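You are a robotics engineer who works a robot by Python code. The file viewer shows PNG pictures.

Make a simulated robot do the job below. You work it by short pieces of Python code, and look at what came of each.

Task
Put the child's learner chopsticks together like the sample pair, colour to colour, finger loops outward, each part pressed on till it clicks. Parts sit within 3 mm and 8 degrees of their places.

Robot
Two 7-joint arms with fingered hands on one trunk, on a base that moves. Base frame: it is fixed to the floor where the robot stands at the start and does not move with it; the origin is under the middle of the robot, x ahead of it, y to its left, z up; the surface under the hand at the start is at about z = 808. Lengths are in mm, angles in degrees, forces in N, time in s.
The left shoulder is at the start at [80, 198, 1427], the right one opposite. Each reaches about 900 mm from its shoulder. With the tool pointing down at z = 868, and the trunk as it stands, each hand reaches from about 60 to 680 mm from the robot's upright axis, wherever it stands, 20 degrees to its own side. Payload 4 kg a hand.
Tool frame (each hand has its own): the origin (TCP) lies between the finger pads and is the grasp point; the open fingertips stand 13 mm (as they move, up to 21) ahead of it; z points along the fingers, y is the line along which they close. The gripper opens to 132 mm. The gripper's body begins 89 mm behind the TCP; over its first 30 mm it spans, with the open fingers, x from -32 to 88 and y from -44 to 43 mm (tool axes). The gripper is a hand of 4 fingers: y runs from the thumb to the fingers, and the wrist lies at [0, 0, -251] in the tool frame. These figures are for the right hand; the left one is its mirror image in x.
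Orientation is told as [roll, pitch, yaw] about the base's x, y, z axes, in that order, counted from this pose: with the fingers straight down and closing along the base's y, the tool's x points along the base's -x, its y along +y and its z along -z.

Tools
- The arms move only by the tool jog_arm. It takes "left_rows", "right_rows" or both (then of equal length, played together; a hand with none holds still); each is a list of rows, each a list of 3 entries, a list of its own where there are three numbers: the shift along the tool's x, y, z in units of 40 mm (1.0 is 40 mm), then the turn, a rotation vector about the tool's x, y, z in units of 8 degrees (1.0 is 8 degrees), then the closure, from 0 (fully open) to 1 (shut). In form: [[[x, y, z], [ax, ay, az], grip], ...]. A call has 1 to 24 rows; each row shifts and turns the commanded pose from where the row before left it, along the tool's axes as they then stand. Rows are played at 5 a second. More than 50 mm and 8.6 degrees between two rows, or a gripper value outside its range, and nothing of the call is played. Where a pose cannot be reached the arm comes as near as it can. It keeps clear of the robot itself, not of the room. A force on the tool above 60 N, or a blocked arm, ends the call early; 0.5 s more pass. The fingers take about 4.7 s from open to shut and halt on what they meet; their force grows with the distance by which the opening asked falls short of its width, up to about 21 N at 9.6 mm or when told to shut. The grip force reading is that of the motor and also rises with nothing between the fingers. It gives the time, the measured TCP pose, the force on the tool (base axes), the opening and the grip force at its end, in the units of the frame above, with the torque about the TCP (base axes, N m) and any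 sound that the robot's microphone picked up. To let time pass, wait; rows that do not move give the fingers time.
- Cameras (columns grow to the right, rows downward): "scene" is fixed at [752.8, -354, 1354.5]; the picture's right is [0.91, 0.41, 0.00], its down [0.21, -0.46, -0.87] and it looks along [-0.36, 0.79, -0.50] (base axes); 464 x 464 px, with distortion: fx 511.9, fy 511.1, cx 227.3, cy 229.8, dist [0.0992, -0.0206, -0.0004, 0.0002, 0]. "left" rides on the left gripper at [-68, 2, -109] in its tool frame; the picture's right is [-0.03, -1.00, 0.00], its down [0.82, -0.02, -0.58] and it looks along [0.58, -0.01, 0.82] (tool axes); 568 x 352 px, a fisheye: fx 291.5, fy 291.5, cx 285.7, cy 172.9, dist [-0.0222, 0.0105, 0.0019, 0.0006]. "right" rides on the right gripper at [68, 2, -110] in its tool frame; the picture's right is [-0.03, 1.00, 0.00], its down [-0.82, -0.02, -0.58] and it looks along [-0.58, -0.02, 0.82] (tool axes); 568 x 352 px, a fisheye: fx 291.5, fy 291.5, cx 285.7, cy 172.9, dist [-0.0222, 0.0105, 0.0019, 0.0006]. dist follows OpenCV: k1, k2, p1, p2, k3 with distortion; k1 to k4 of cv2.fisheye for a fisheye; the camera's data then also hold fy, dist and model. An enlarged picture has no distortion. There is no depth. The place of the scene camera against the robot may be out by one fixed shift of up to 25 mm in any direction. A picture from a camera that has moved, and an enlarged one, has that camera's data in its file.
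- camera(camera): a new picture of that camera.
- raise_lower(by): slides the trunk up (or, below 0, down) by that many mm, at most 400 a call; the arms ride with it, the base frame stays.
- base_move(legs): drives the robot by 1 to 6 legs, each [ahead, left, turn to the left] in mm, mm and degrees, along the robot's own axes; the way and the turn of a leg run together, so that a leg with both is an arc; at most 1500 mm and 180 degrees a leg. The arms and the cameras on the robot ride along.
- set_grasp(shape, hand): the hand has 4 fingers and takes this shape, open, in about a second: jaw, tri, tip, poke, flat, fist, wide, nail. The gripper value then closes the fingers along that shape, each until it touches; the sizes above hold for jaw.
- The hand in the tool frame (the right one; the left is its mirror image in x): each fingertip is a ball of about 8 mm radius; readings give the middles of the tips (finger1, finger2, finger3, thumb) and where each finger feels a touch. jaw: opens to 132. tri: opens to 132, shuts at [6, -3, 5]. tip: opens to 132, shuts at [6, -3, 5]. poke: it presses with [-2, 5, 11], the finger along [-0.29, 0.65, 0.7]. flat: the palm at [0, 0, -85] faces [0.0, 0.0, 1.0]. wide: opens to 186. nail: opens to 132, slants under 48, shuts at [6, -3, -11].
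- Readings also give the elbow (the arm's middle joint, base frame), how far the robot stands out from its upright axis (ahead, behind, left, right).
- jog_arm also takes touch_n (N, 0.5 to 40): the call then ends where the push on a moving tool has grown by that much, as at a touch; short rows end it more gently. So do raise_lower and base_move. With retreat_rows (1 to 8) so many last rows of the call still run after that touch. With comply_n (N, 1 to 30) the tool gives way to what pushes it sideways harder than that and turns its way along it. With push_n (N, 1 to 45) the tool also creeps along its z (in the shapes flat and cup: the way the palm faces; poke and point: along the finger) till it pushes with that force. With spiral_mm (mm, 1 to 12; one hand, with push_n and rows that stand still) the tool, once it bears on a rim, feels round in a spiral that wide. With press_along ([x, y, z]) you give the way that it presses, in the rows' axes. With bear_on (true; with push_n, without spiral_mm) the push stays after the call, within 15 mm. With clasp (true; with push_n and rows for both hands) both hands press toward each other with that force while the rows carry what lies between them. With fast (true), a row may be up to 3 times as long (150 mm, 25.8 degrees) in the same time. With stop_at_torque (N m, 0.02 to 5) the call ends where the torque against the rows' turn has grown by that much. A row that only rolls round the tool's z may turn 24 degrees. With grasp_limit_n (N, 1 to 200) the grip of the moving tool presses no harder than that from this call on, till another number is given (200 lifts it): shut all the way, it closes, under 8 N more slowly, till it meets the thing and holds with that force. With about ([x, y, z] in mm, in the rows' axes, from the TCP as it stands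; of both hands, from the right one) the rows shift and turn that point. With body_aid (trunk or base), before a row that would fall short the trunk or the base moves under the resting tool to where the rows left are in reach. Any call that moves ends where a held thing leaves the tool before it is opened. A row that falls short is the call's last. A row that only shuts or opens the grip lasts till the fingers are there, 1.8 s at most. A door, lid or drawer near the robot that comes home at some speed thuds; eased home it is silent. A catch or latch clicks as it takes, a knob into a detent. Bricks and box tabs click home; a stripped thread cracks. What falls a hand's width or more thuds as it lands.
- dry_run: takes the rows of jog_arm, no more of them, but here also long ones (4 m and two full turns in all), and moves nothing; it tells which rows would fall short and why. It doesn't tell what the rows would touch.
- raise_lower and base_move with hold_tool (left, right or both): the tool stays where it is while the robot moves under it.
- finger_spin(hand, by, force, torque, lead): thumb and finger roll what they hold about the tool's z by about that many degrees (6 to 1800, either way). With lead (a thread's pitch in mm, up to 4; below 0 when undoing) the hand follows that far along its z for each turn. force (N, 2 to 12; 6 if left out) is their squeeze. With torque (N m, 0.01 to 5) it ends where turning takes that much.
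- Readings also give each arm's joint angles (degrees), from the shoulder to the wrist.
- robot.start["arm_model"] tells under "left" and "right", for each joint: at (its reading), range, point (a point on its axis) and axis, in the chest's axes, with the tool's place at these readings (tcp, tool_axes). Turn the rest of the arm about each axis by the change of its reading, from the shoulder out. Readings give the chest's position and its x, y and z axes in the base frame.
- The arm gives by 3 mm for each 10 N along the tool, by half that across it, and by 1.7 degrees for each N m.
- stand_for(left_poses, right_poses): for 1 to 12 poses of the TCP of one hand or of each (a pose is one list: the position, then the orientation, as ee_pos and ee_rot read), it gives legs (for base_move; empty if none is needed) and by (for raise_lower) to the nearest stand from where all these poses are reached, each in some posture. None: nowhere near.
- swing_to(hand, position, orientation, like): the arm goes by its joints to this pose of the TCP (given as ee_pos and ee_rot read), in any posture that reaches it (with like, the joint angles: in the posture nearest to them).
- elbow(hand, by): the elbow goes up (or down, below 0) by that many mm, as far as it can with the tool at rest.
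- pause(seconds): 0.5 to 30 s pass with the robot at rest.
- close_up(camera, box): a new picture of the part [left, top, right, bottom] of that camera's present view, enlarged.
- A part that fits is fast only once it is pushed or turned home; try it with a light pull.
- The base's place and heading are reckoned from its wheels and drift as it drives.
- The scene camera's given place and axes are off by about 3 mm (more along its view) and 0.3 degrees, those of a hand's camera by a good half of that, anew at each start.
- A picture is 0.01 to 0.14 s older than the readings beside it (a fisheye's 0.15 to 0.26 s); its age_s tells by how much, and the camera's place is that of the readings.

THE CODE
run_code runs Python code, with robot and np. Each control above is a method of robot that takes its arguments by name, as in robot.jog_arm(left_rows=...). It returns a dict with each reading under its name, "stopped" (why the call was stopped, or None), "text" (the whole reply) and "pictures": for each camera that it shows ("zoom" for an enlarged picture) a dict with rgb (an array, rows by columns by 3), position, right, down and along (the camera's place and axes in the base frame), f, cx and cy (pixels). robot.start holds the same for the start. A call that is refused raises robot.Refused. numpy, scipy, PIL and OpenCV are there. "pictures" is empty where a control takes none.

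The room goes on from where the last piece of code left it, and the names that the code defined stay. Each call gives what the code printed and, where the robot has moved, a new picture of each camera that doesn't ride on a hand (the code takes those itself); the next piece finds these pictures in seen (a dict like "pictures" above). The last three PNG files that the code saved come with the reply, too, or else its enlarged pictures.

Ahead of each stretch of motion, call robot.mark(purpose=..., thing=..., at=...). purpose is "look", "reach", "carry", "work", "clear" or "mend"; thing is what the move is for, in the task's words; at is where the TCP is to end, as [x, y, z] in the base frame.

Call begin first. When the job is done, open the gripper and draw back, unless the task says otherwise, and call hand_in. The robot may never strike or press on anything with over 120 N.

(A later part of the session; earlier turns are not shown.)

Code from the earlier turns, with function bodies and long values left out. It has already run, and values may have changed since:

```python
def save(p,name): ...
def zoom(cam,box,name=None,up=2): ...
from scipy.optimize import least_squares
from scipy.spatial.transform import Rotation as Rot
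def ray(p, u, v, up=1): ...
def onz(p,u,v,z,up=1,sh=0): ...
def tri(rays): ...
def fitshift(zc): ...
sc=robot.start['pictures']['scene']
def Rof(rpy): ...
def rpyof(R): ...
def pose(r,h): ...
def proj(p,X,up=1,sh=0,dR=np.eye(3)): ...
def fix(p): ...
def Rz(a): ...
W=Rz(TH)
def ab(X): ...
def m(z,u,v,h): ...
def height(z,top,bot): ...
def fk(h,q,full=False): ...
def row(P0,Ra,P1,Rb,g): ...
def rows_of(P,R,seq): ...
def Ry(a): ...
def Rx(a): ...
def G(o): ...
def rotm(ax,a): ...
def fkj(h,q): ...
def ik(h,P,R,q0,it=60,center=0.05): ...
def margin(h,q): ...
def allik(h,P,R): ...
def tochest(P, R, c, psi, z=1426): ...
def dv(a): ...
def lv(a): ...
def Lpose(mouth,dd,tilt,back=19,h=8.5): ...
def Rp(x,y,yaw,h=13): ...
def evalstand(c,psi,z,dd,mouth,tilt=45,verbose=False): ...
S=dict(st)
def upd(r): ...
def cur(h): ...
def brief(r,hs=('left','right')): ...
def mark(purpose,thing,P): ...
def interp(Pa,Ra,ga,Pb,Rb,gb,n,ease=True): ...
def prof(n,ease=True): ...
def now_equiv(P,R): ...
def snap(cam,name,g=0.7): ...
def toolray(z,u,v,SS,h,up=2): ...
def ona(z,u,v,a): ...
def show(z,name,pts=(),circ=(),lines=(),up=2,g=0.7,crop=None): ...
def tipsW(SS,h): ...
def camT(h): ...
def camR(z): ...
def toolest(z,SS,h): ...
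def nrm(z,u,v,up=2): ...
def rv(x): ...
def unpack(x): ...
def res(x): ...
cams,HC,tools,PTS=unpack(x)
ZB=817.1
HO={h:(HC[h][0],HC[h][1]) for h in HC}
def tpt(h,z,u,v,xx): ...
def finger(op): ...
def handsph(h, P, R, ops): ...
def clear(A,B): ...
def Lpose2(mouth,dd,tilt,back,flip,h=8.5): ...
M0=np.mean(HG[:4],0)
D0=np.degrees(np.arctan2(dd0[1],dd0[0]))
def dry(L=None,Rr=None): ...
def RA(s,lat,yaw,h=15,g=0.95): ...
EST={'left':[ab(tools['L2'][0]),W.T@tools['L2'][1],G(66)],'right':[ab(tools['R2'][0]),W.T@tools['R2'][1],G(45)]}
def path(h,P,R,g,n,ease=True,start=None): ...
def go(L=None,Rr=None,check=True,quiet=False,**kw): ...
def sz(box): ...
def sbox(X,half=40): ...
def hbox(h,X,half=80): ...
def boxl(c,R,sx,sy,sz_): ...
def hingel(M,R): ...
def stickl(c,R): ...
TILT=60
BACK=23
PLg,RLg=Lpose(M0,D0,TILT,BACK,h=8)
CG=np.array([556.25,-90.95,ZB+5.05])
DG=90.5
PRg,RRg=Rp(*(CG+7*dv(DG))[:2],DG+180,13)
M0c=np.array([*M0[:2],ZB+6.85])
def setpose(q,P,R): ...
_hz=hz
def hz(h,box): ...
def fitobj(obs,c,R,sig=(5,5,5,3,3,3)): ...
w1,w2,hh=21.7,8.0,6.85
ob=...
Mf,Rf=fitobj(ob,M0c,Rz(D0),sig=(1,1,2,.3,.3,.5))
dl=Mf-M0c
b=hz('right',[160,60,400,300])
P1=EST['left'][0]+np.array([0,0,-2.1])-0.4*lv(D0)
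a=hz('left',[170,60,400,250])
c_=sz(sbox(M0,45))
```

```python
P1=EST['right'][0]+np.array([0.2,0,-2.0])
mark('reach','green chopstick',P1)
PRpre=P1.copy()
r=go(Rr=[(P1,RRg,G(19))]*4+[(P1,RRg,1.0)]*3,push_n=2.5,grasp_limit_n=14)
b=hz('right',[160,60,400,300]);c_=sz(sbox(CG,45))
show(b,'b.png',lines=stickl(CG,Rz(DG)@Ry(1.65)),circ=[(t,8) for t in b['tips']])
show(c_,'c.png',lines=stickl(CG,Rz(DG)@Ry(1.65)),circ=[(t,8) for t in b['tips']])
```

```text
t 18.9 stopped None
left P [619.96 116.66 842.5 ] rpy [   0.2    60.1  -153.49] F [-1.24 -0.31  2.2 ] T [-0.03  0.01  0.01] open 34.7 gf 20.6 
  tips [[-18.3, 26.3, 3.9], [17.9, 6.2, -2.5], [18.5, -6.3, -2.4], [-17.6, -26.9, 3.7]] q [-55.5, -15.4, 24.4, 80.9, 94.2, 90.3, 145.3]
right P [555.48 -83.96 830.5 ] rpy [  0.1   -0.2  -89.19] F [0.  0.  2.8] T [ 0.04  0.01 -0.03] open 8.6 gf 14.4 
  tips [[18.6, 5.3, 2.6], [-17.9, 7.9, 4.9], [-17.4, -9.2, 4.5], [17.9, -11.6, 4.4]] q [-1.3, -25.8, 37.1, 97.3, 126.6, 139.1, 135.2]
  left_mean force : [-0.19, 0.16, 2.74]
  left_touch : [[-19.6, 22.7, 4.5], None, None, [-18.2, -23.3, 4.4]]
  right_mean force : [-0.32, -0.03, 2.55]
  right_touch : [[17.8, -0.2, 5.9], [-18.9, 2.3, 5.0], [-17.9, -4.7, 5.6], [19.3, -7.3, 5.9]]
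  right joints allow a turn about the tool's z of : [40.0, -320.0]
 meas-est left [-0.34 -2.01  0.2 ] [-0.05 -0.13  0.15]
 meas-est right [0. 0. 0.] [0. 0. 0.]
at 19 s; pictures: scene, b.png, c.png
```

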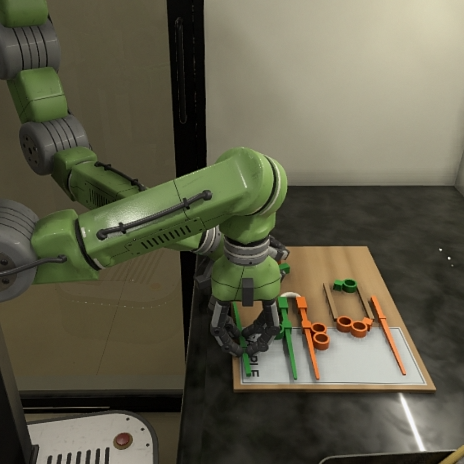

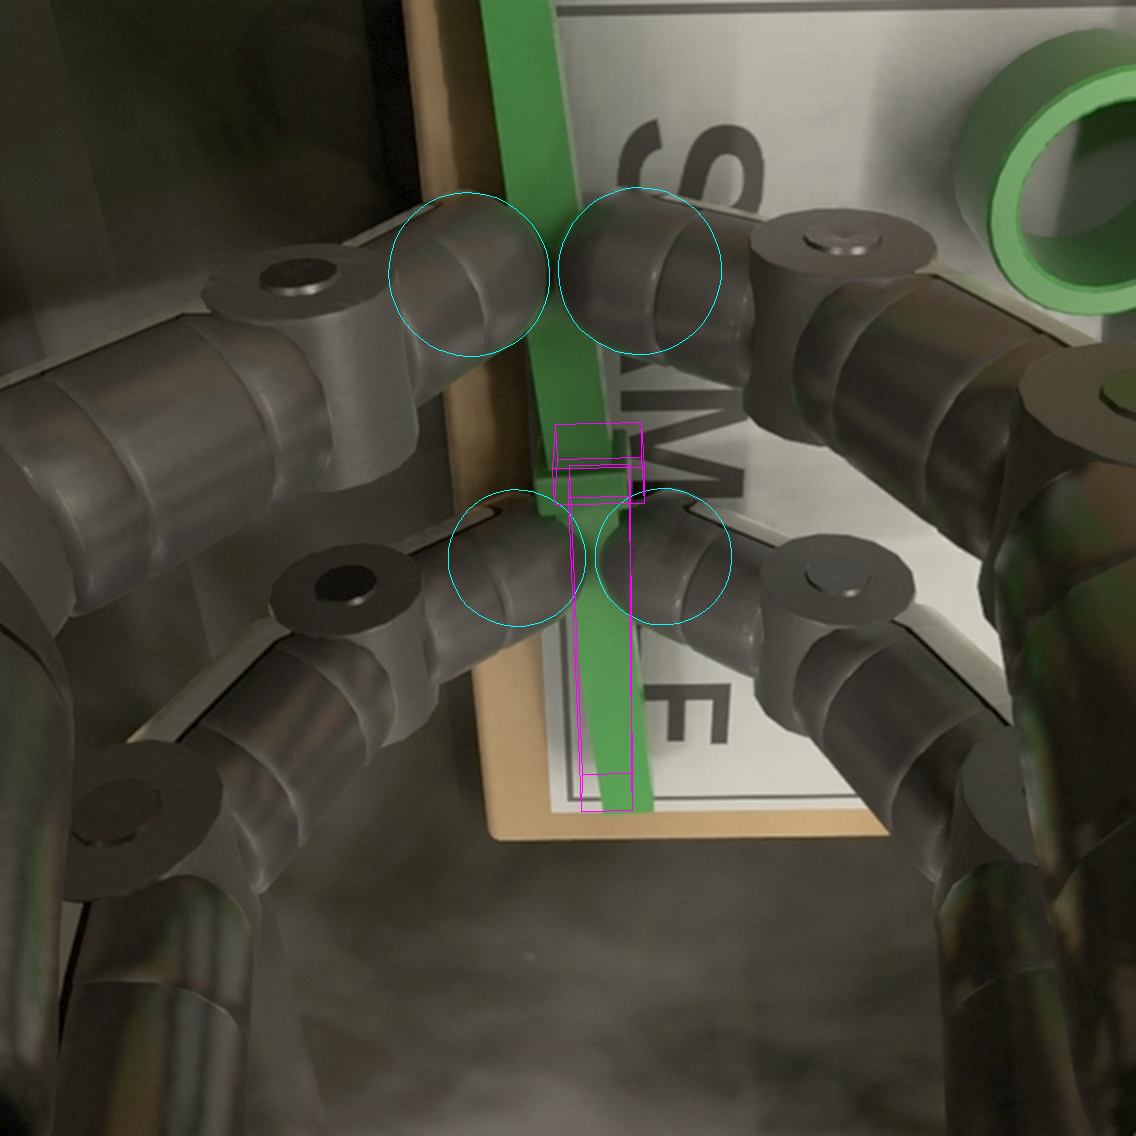

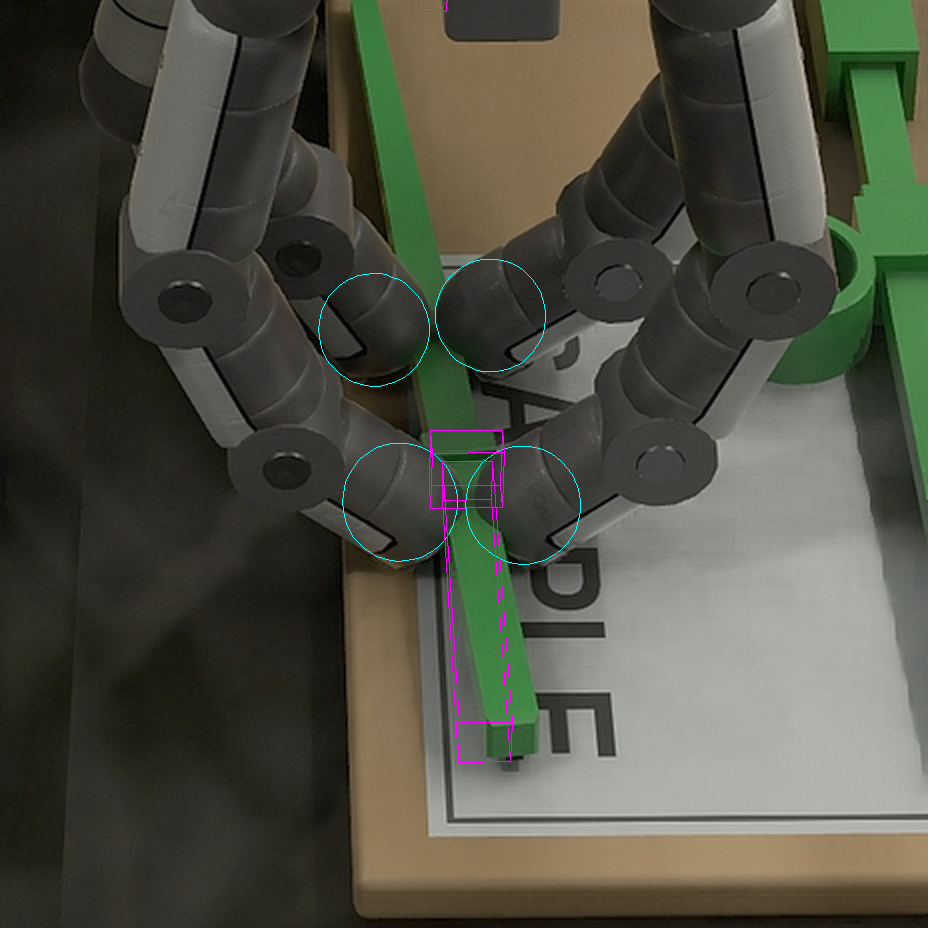

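```python
MA=np.array([592,138,0.]);DA=0
PL0,RL0,_=EST['left']
Rd=Rz(DA-D0);PL1=Rd@(PL0-np.array([*M0[:2],0]))+MA;RL1=Rd@RL0
sl=path('left',PL1,RL1,None,8)
sl=[(PL0+[0,0,4],RL0,1.)]+[(p+[0,0,6],R,g) for p,R,g in sl]+[(PL1+[0,0,3],RL1,1.),(PL1+[0,0,1.2],RL1,1.),(PL1+[0,0,0.2],RL1,1.)]
mark('carry','hinge and green chopstick',PL1)
go(sl,path('right',EST['right'][0]+[0,0,20],None,None,6))
a=hz('left',[170,60,400,250]);b=hz('right',[130,0,430,300]);c_=sz(sbox(CG+[0,10,20],45))
MAc=MA+[0,0,ZB+6.85]
show(a,'a.png',lines=hingel(MAc,Rz(DA)))
show(b,'b.png',circ=[(t,8) for t in b['tips']])
show(c_,'c.png',circ=[(t,8) for t in b['tips']])
```

```text
t 21.8 stopped None
left P [576.5  139.21 843.9 ] rpy [ -0.1   60.3  179.81] F [ 0.02 -0.45  2.7 ] T [-0.05 -0.03 -0.02] open 34.7 gf 13.5 
  tips [[-17.8, 27.3, 5.1], [18.0, 13.2, 1.2], [17.4, -12.9, 2.0], [-18.6, -27.9, 5.2]] q [-47.1, -37.7, 23.5, 100.7, 115.8, 52.9, 138.2]
right P [555.44 -84.05 849.8 ] rpy [  0.1   -0.2  -89.19] F [-0.03 -0.54  0.3 ] T [ 0.02 -0.03 -0.03] open 7.4 gf 13.8 
  tips [[18.4, 5.1, 3.7], [-17.9, 7.9, 4.9], [-17.4, -9.2, 4.5], [17.9, -11.6, 4.4]] q [-1.3, -27.5, 41.5, 97.2, 122.5, 144.5, 131.1]
  left_touch : [[-18.2, 22.5, 7.1], None, None, [-17.7, -21.4, 5.4]]
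  right_touch : [[18.3, 0.1, 5.8], [-19.4, 3.5, 4.4], [-17.8, -3.9, 5.0], [18.7, -6.9, 6.7]]
  left joints allow a turn about the tool's z of : [330.0, -30.0]
  right joints allow a turn about the tool's z of : [50.0, -320.0]
 meas-est left [1.61 1.33 1.4 ] [ 0.05 -0.3  -0.11]
 meas-est right [-0.04 -0.09 -0.7 ] [ 0. -0.  0.]
at 22 s; pictures: scene, a.png, b.png, c.png
```

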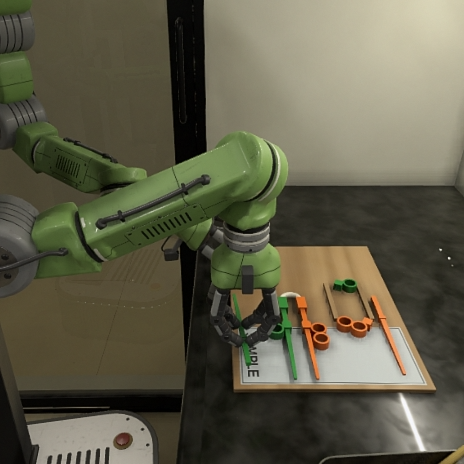

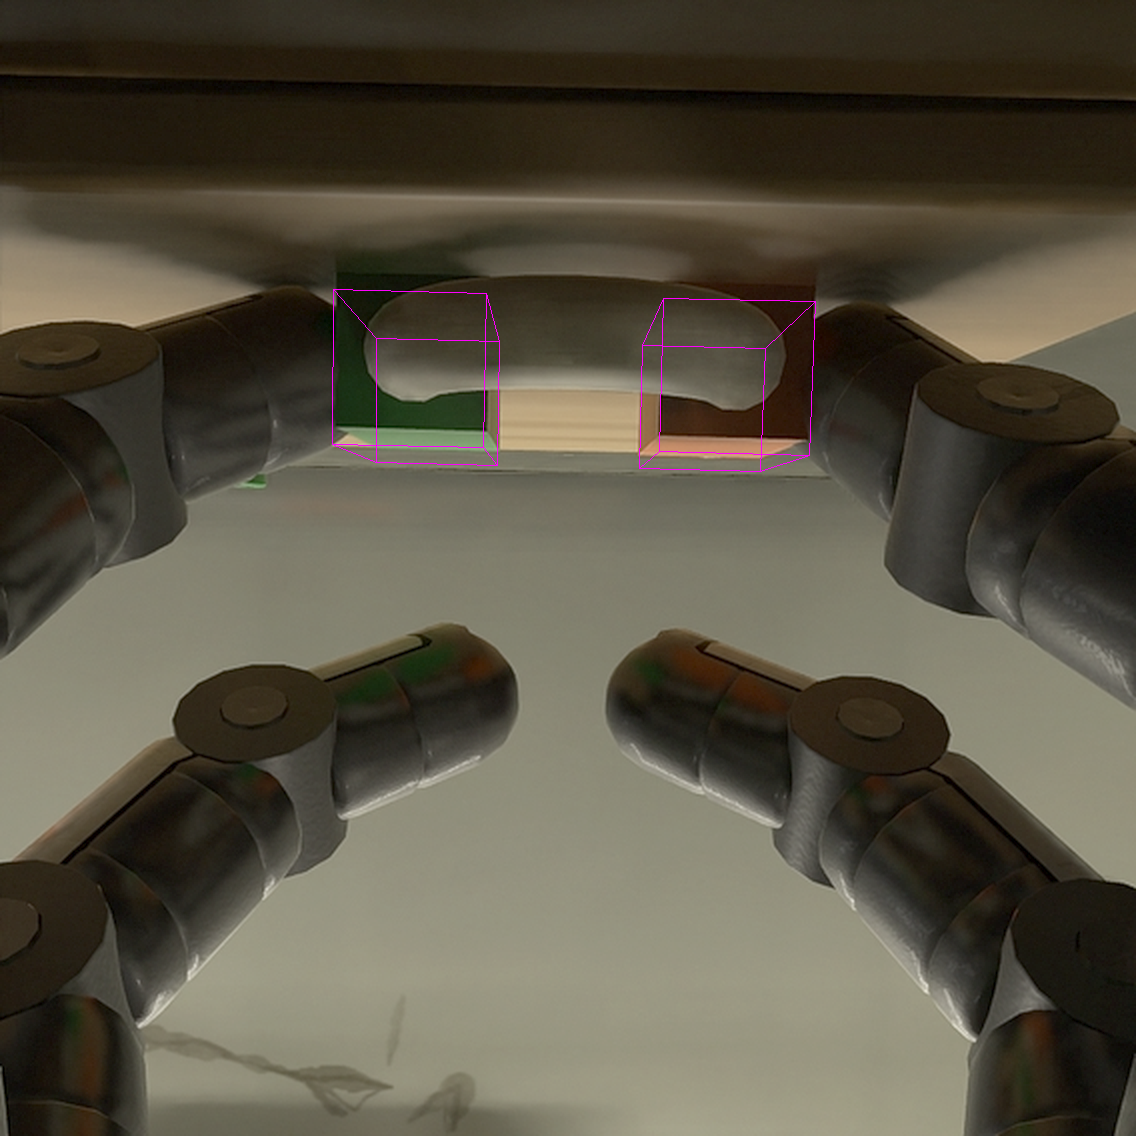

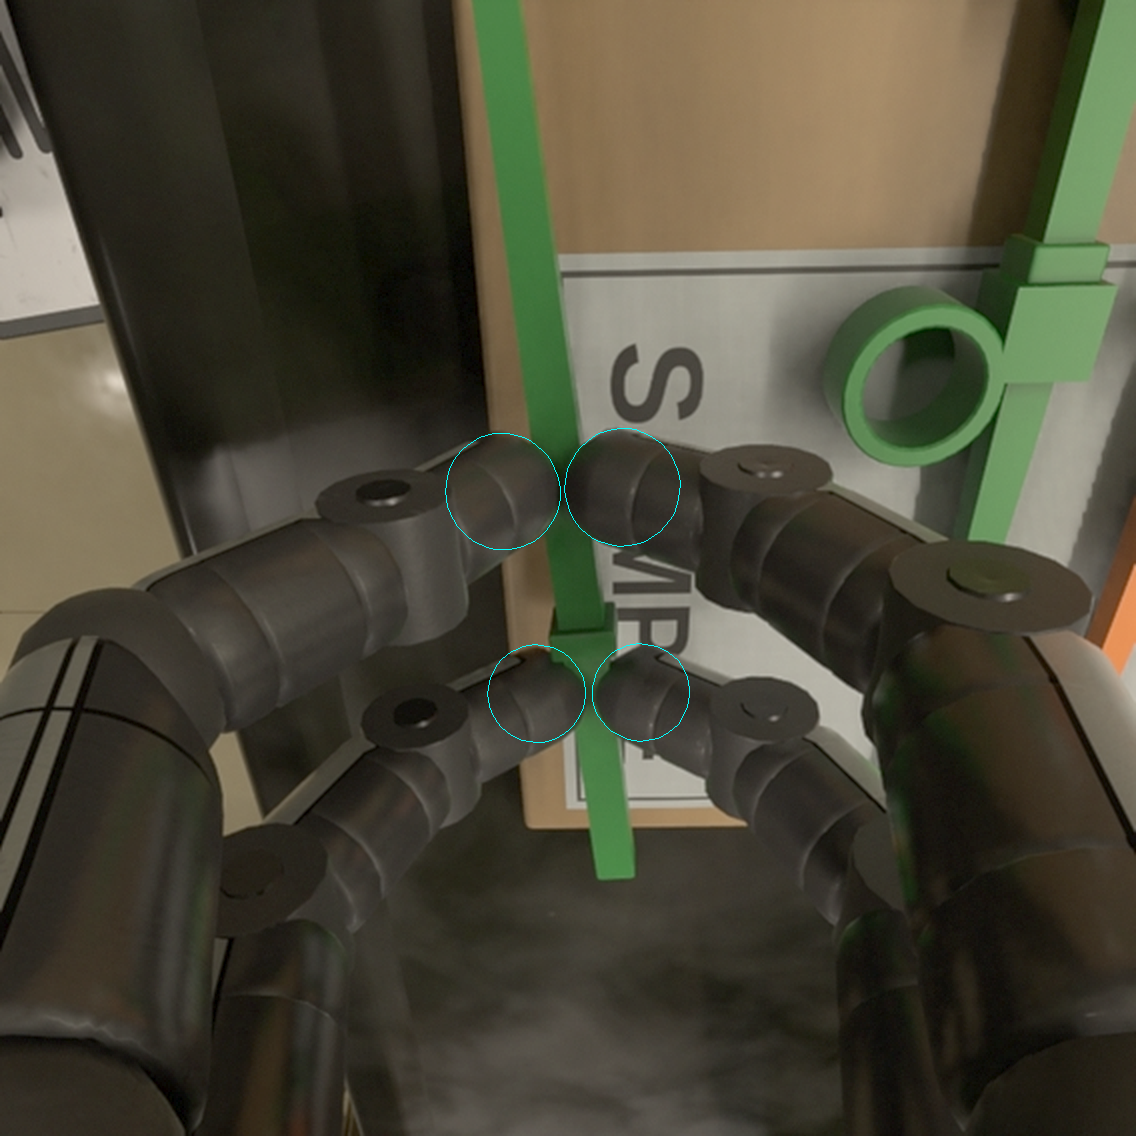

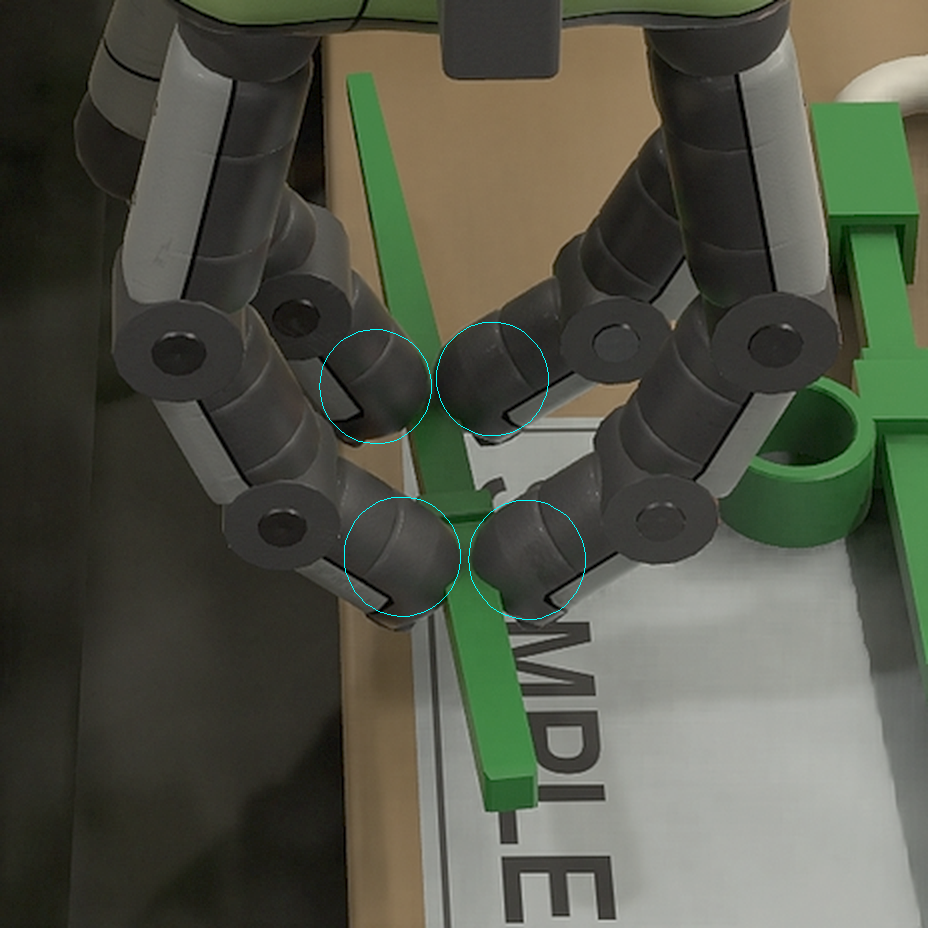

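```python
b2=hz('right',[255,165,325,235]);c2=sz(sbox(CG+[2,-28,20],20));b3=hz('right',[200,0,340,40])
show(b2,'a.png');show(c2,'b.png');show(b3,'c.png')
```

```text
at 22 s; pictures: a.png, b.png, c.png
```

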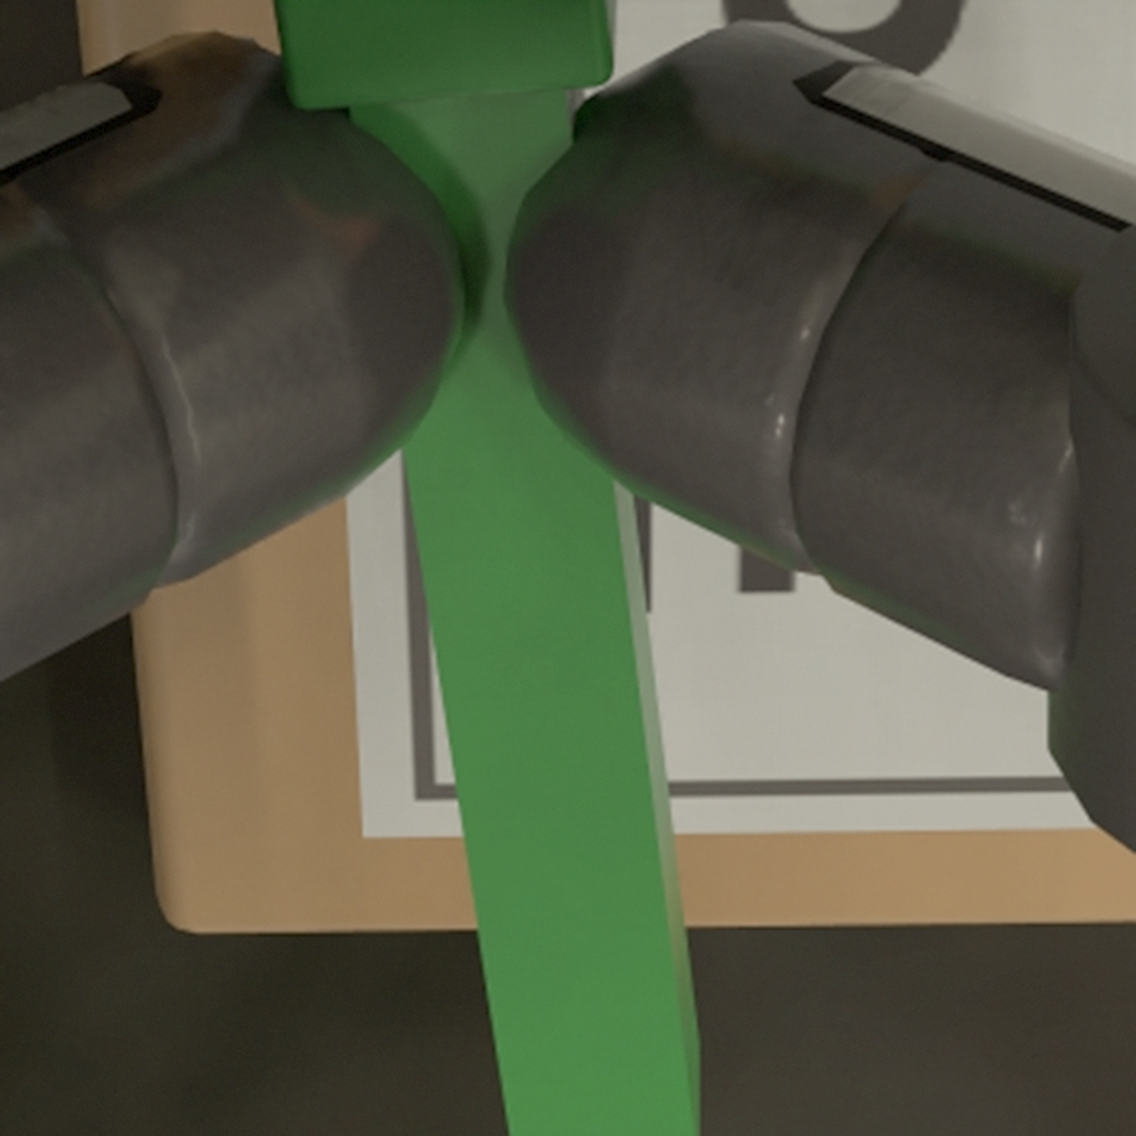

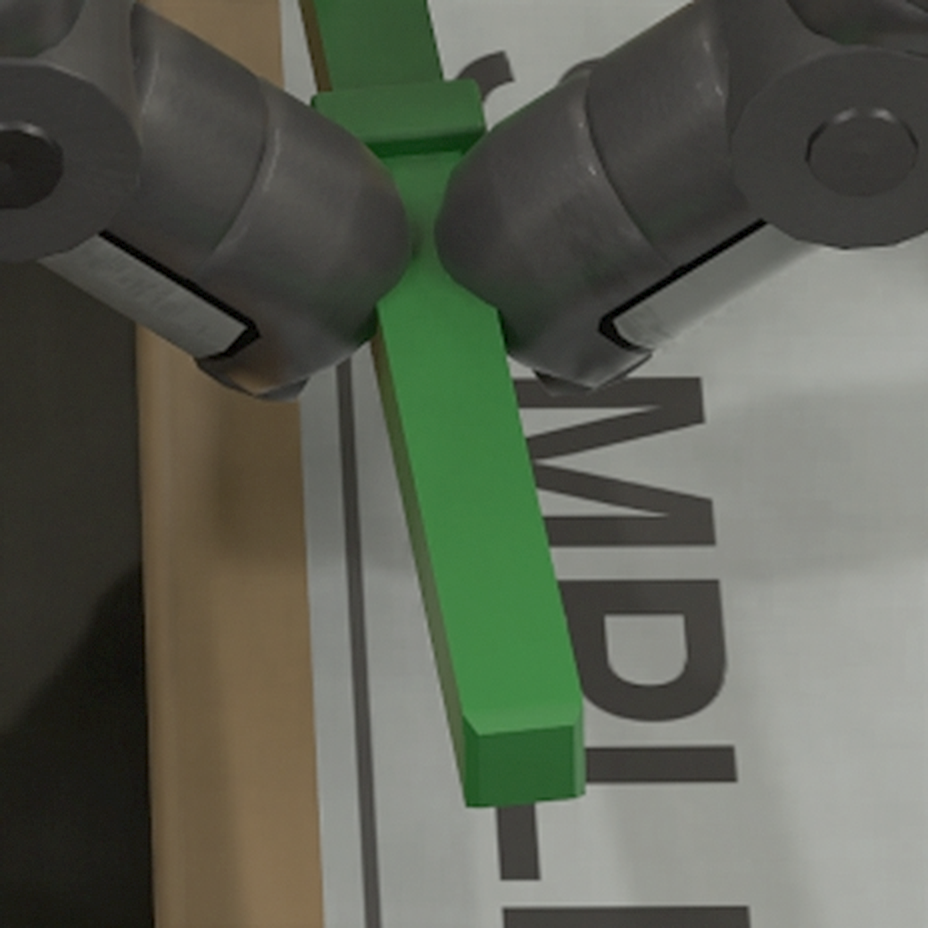

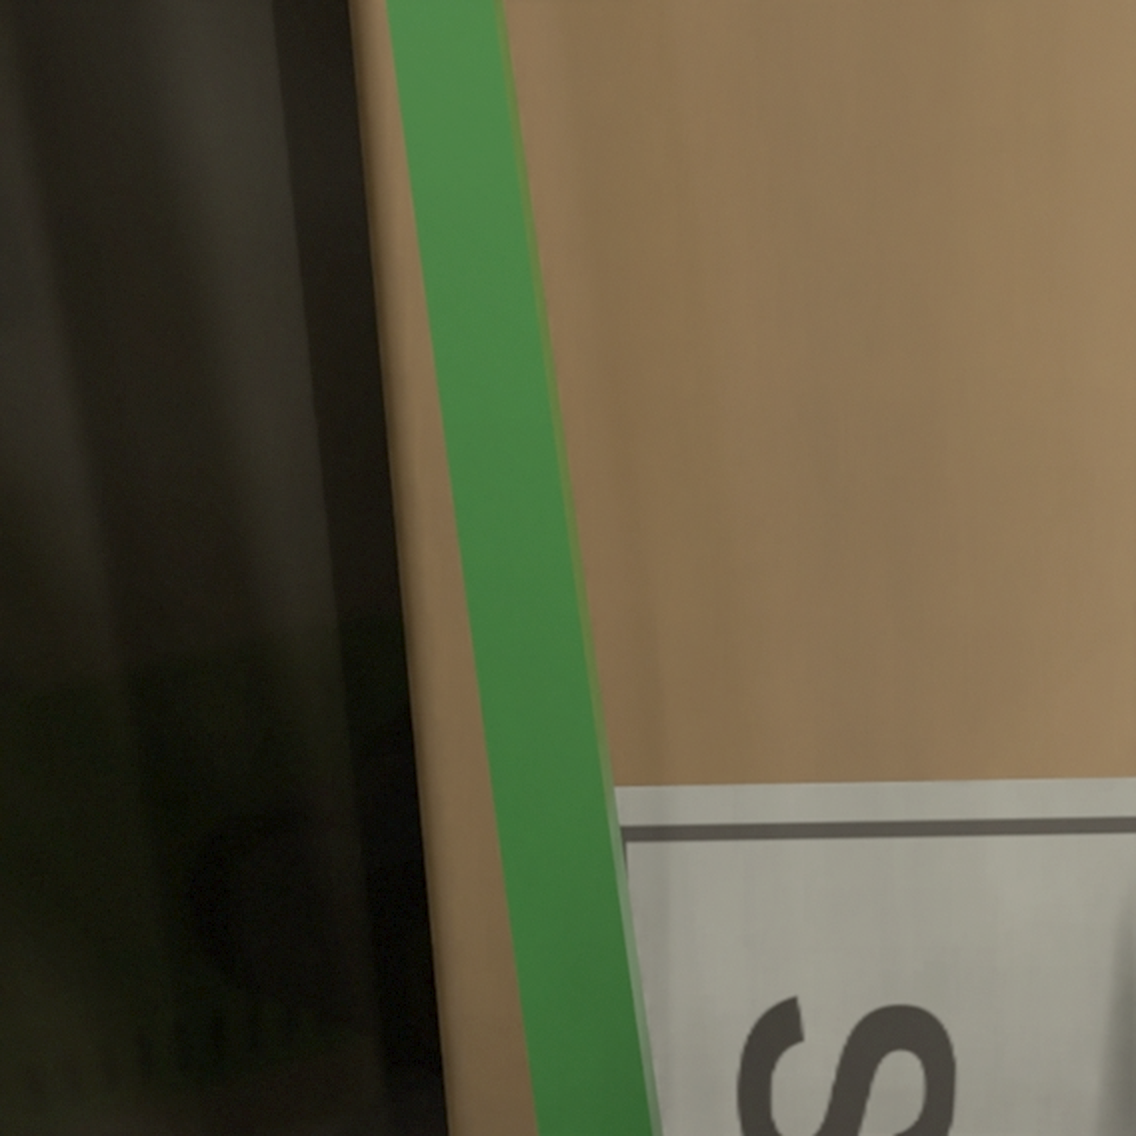

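```python
ob=[(c2,(-53.2,2.75,3.0),(479,734)),(c2,(-53.2,-2.75,3.0),(574,726)),(c2,(2.2,4.95,4.95),(314,94)),(c2,(2.2,-4.95,4.95),(479,79)),(c_,(109.4,1.9,1.9),(347,74)),(c_,(109.4,-1.9,1.9),(372,72)),
(b,(-53.2,2.75,3.0),(598,879)),(b,(-53.2,-2.75,3.0),(633,878)),(b2,(-2.2,4.95,4.95),(292,110)),(b2,(-2.2,-4.95,4.95),(612,82))]
cs,Rs=fitobj(ob,CG+[0,0,20],Rz(DG+4)@Ry(1.65),sig=(5,5,5,10,5,5))
P,R,_=EST['right'];print(cs-[0,0,ZB],Rot.from_matrix(Rs).as_euler('xyz',degrees=True),'in tool',R.T@(cs-P),[R.T@(cs+Rs@np.array([s,0,3.5])-P) for s in(-10,26)])
print(tri([ray(c2,526,730,2),ray(b,615.5,878.5,2)]))
```

```text
fit d [-2.   -1.2  -0.09 -0.47  1.07  1.39] rms 0.17748514318820083
[554.25 -92.15  24.96] [-0.42  2.72 95.89] in tool [-8.15 -1.36  8.47] [array([-17.95,  -0.51,   4.53]), array([17.88, -3.7 ,  6.11])]
(array([ 559.57, -144.94,  847.54]), [np.float64(0.07787757692056743), np.float64(0.07787757692082693)])
at 22 s; pictures: none, as the robot has not moved
```

```python
P,R,_=EST['right'];inP=R.T@(cs-P);inR=R.T@Rs
def toolfor(c,Ro): Rt=Ro@inR.T; return np.array(c)-Rt@inP,Rt
SG=MAc-14.85*lv(DA)
Pt,Rt=toolfor(SG+(53.2+10)*dv(DA)+[0,0,4],Rz(DA))
def swing(Pa,Ra,Pb,Rb,turn,n,g,bulge=(0,0,0),ga=None,zs=None):
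    """path with a given total yaw turn sign (deg, approx), residual rotation blended in"""
    ya=rpyof(Ra)[2];yb=rpyof(Rb)[2];dy=(yb-ya-turn+180)%360-180+turn
    rest=Rot.from_matrix((Rz(dy)@Ra).T@Rb).as_rotvec();out=[]
    for t in prof(n):
        p=Pa+(Pb-Pa)*t+np.array(bulge)*np.sin(np.pi*t)
        out.append((p,Rz(dy*t)@Ra@Rot.from_rotvec(rest*t).as_matrix(),g if ga is None else ga+(g-ga)*t))
    return out
s=swing(P,R,Pt+[10,0,14],Rt,265,21,1.0,bulge=(25,0,10))+[(Pt+[4,0,6],Rt,1.),(Pt+[1,0,1.5],Rt,1.),(Pt,Rt,1.)]
A=handsph('left',*EST['left'][:2],(10,38))
print([int(clear(A,handsph('right',p,R_,(1,1)))) for p,R_,g in s])
print([int(clear(A,np.array([[*(p+R_@(inP+inR@[k,0,0])),4] for k in range(-53,110,9)]))) for p,R_,g in s])
print(dry(None,s))
mark('carry','green chopstick',Pt)
go(Rr=s,fast=True)
def look3(X,hb=55,sb=30,lb=55,lines=()):
    a=hz('left',hbox('left',X,lb));b=hz('right',hbox('right',X,hb));c=sz(sbox(X,sb))
    for z,n in((a,'a.png'),(b,'b.png'),(c,'c.png')): show(z,n,lines=lines)
    return a,b,c
a,b,c_=look3(SG+[15,5,0],hb=70,sb=45,lb=60)
```

```text
[107, 101, 96, 95, 86, 77, 70, 65, 62, 62, 56, 50, 45, 42, 41, 41, 42, 43, 45, 47, 48, 41, 39, 38]
[57, 53, 54, 61, 71, 83, 95, 103, 107, 102, 92, 78, 64, 52, 41, 31, 24, 18, 15, 15, 15, 16, 18, 19]
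every row is in reach
t 27.1 stopped None
left P [576.5  139.21 843.7 ] rpy [   0.4    60.2  -179.89] F [ 1.08 -0.27  3.1 ] T [-0.09 -0.03  0.04] open 33.4 gf 21.0 
  tips [[-17.8, 27.3, 5.1], [18.1, 5.9, -2.5], [18.0, -6.4, -2.4], [-17.8, -26.7, 5.2]] q [-47.1, -36.9, 21.9, 101.7, 115.9, 53.0, 138.1]
right P [664.58 120.29 836.5 ] rpy [ -0.9    2.6  174.71] F [ 0.65 -0.74  1.4 ] T [ 0.   -0.14 -0.03] open 6.8 gf 14.0 
  tips [[18.3, 2.3, 2.7], [-17.9, 7.9, 4.9], [-17.4, -9.2, 4.5], [18.2, -9.0, 3.3]] q [-24.5, -1.5, 58.0, 38.5, 142.1, 112.8, -89.1]
  left_touch : [[-19.0, 23.3, 5.6], None, None, [-18.1, -22.2, 5.0]]
  right_touch : [None, [-18.7, 3.7, 4.3], [-18.4, -3.7, 5.8], None]
  right joints allow a turn about the tool's z of : [270.0, -90.0]
 meas-est left [1.61 1.33 1.2 ] [-0.2  -0.2  -0.24]
 meas-est right [ 1.77 -0.73 -0.25] [ 0.33 -0.15 -0.18]
at 27 s; pictures: scene, a.png, b.png, c.png
```

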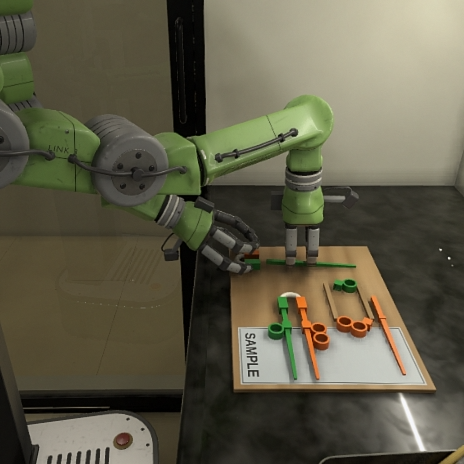

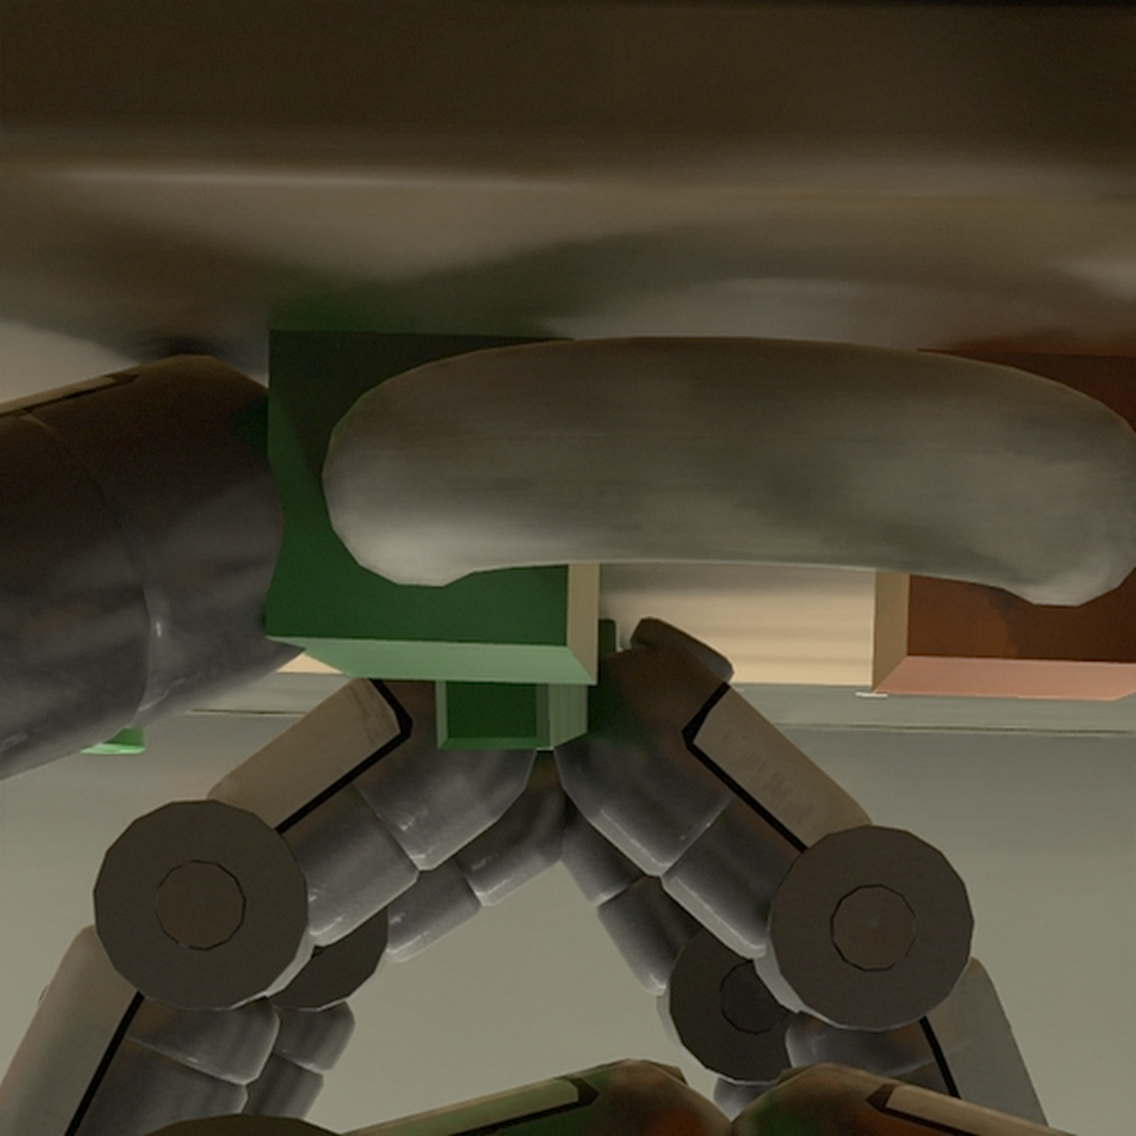

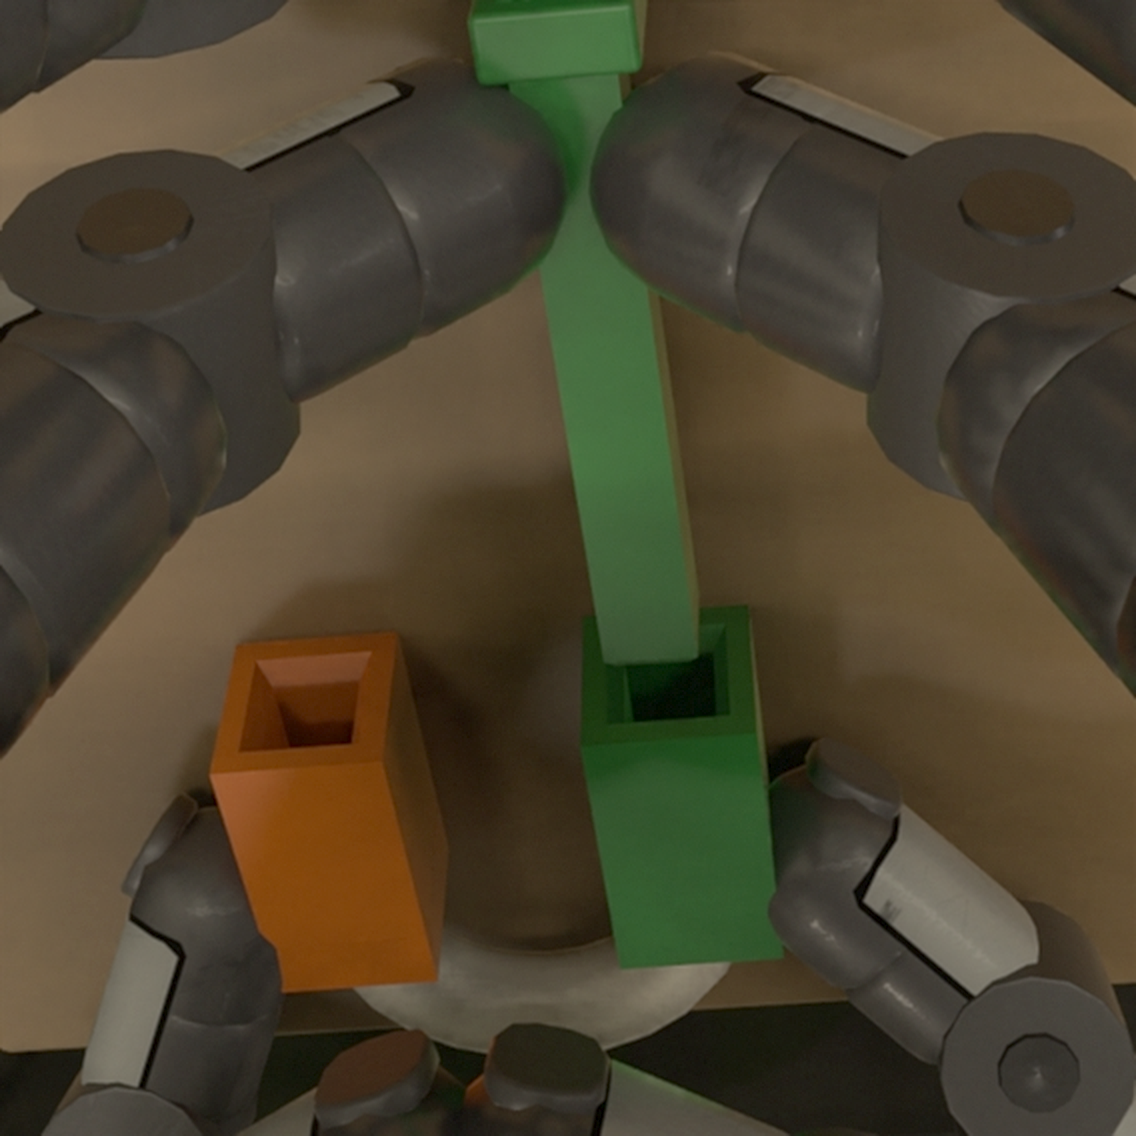

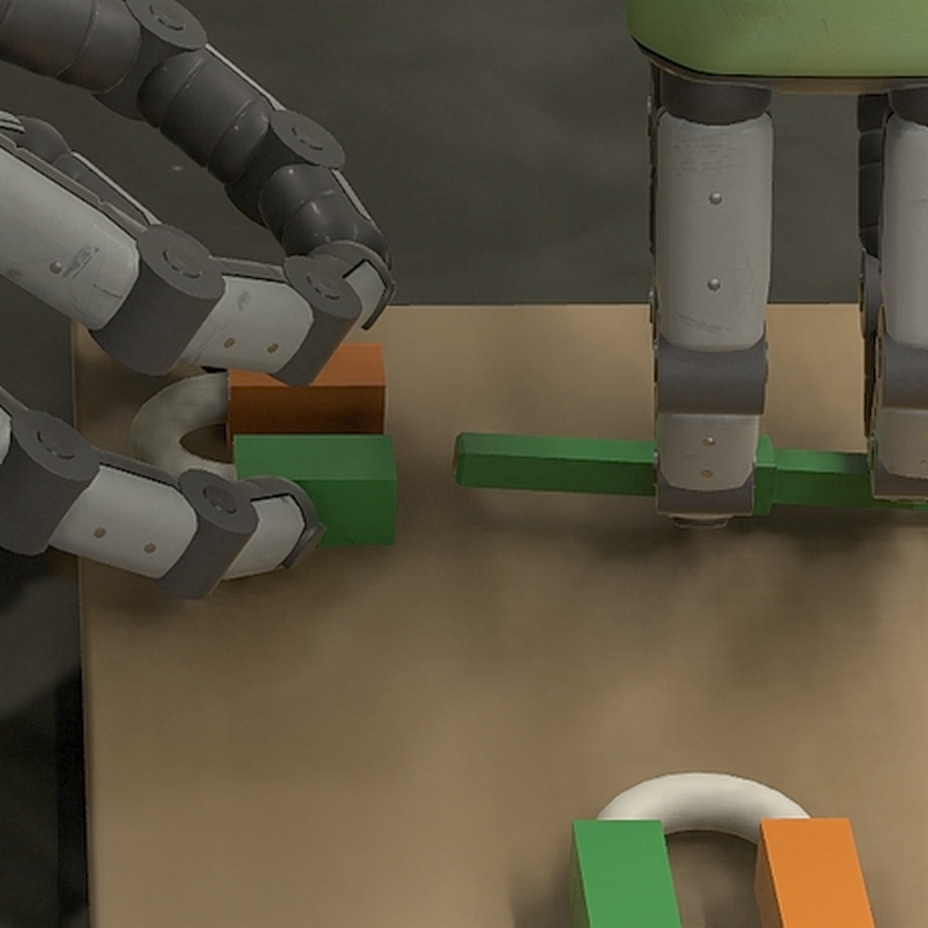

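```python
def recam(z,obs,sig=(3,3,3,.15,.15,.15)):
    P,R=z['tool']
    def res(x):
        q=setpose(z,P+x[:3],rv(x[3:])@R);out=[]
        for X,uv in obs:
            o,d=ray(q,*uv,2);out+=list(np.cross(X-o,d)/0.15)
        return np.r_[out,x/np.array(sig)]
    f=least_squares(res,np.zeros(6));print('recam',z['h'],f.x,'rms',np.sqrt(np.mean(f.fun**2))*0.15)
    return setpose(z,P+f.x[:3],rv(f.x[3:])@R)
ob=[(c_,(0,-w1,hh),(396,479)),(c_,(0,-w2,hh),(391,435)),(c_,(-28,-w2,hh),(234,436)),(c_,(0,w2,hh),(385,386)),(c_,(0,w1,hh),(381,344)),(c_,(-28,w2,hh),(230,386)),(c_,(0,-w1,-hh),(393,544))]
MH,RH=fitobj(ob,MAc,Rz(DA),sig=(3,3,.05,.1,.3,1))
H=lambda *p: MH+RH@np.array(p,float)
b=recam(b,[(H(0,-w1,hh),(763,735)),(H(0,-w2,hh),(584,746)),(H(0,w2,hh),(385,760)),(H(0,w1,hh),(211,771)),(H(0,-w1,-hh),(748,606)),(H(0,w2,-hh),(397,631)),(H(0,w1,-hh),(239,643)),(H(-28,-w2,hh),(620,968)),(H(-28,w2,hh),(437,981)),(H(-28,-w1,hh),(783,959))])
a=recam(a,[(H(-28,-w1,-hh),(270,330)),(H(-28,-w1,hh),(266,637)),(H(-28,-w2,hh),(567,646)),(H(0,-w2,hh),(597,685)),(H(0,w2,hh),(872,693)),(H(-28,w2,hh),(906,656)),(H(0,w1,hh),(1117,700))])
c4=sz(sbox(SG+[130,0,0],40));show(c4,'a.png')
b4=hz('right',[200,0,400,170]);show(b4,'b.png')
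print(tri([ray(a,492,739,2),ray(b,651,661,2),ray(c_,458,444,2)]),H(0,-14.85,0))
```

```text
fit d [ 0.57 -0.22 -0.    0.04 -0.03  0.03] rms 0.0633620889704308
recam right [ 0.62  0.95 -0.91 -0.01  0.03  0.1 ] rms 0.0838391159481109
recam left [ 0.03  0.33  1.34 -0.1  -0.01 -0.06] rms 0.08563998763908247
(array([603.88, 123.18, 833.33]), [np.float64(0.282240103744701), np.float64(0.2985132297395371), np.float64(0.09951374570250067)]) [592.58 122.93 823.94]
at 27 s; pictures: a.png, b.png
```

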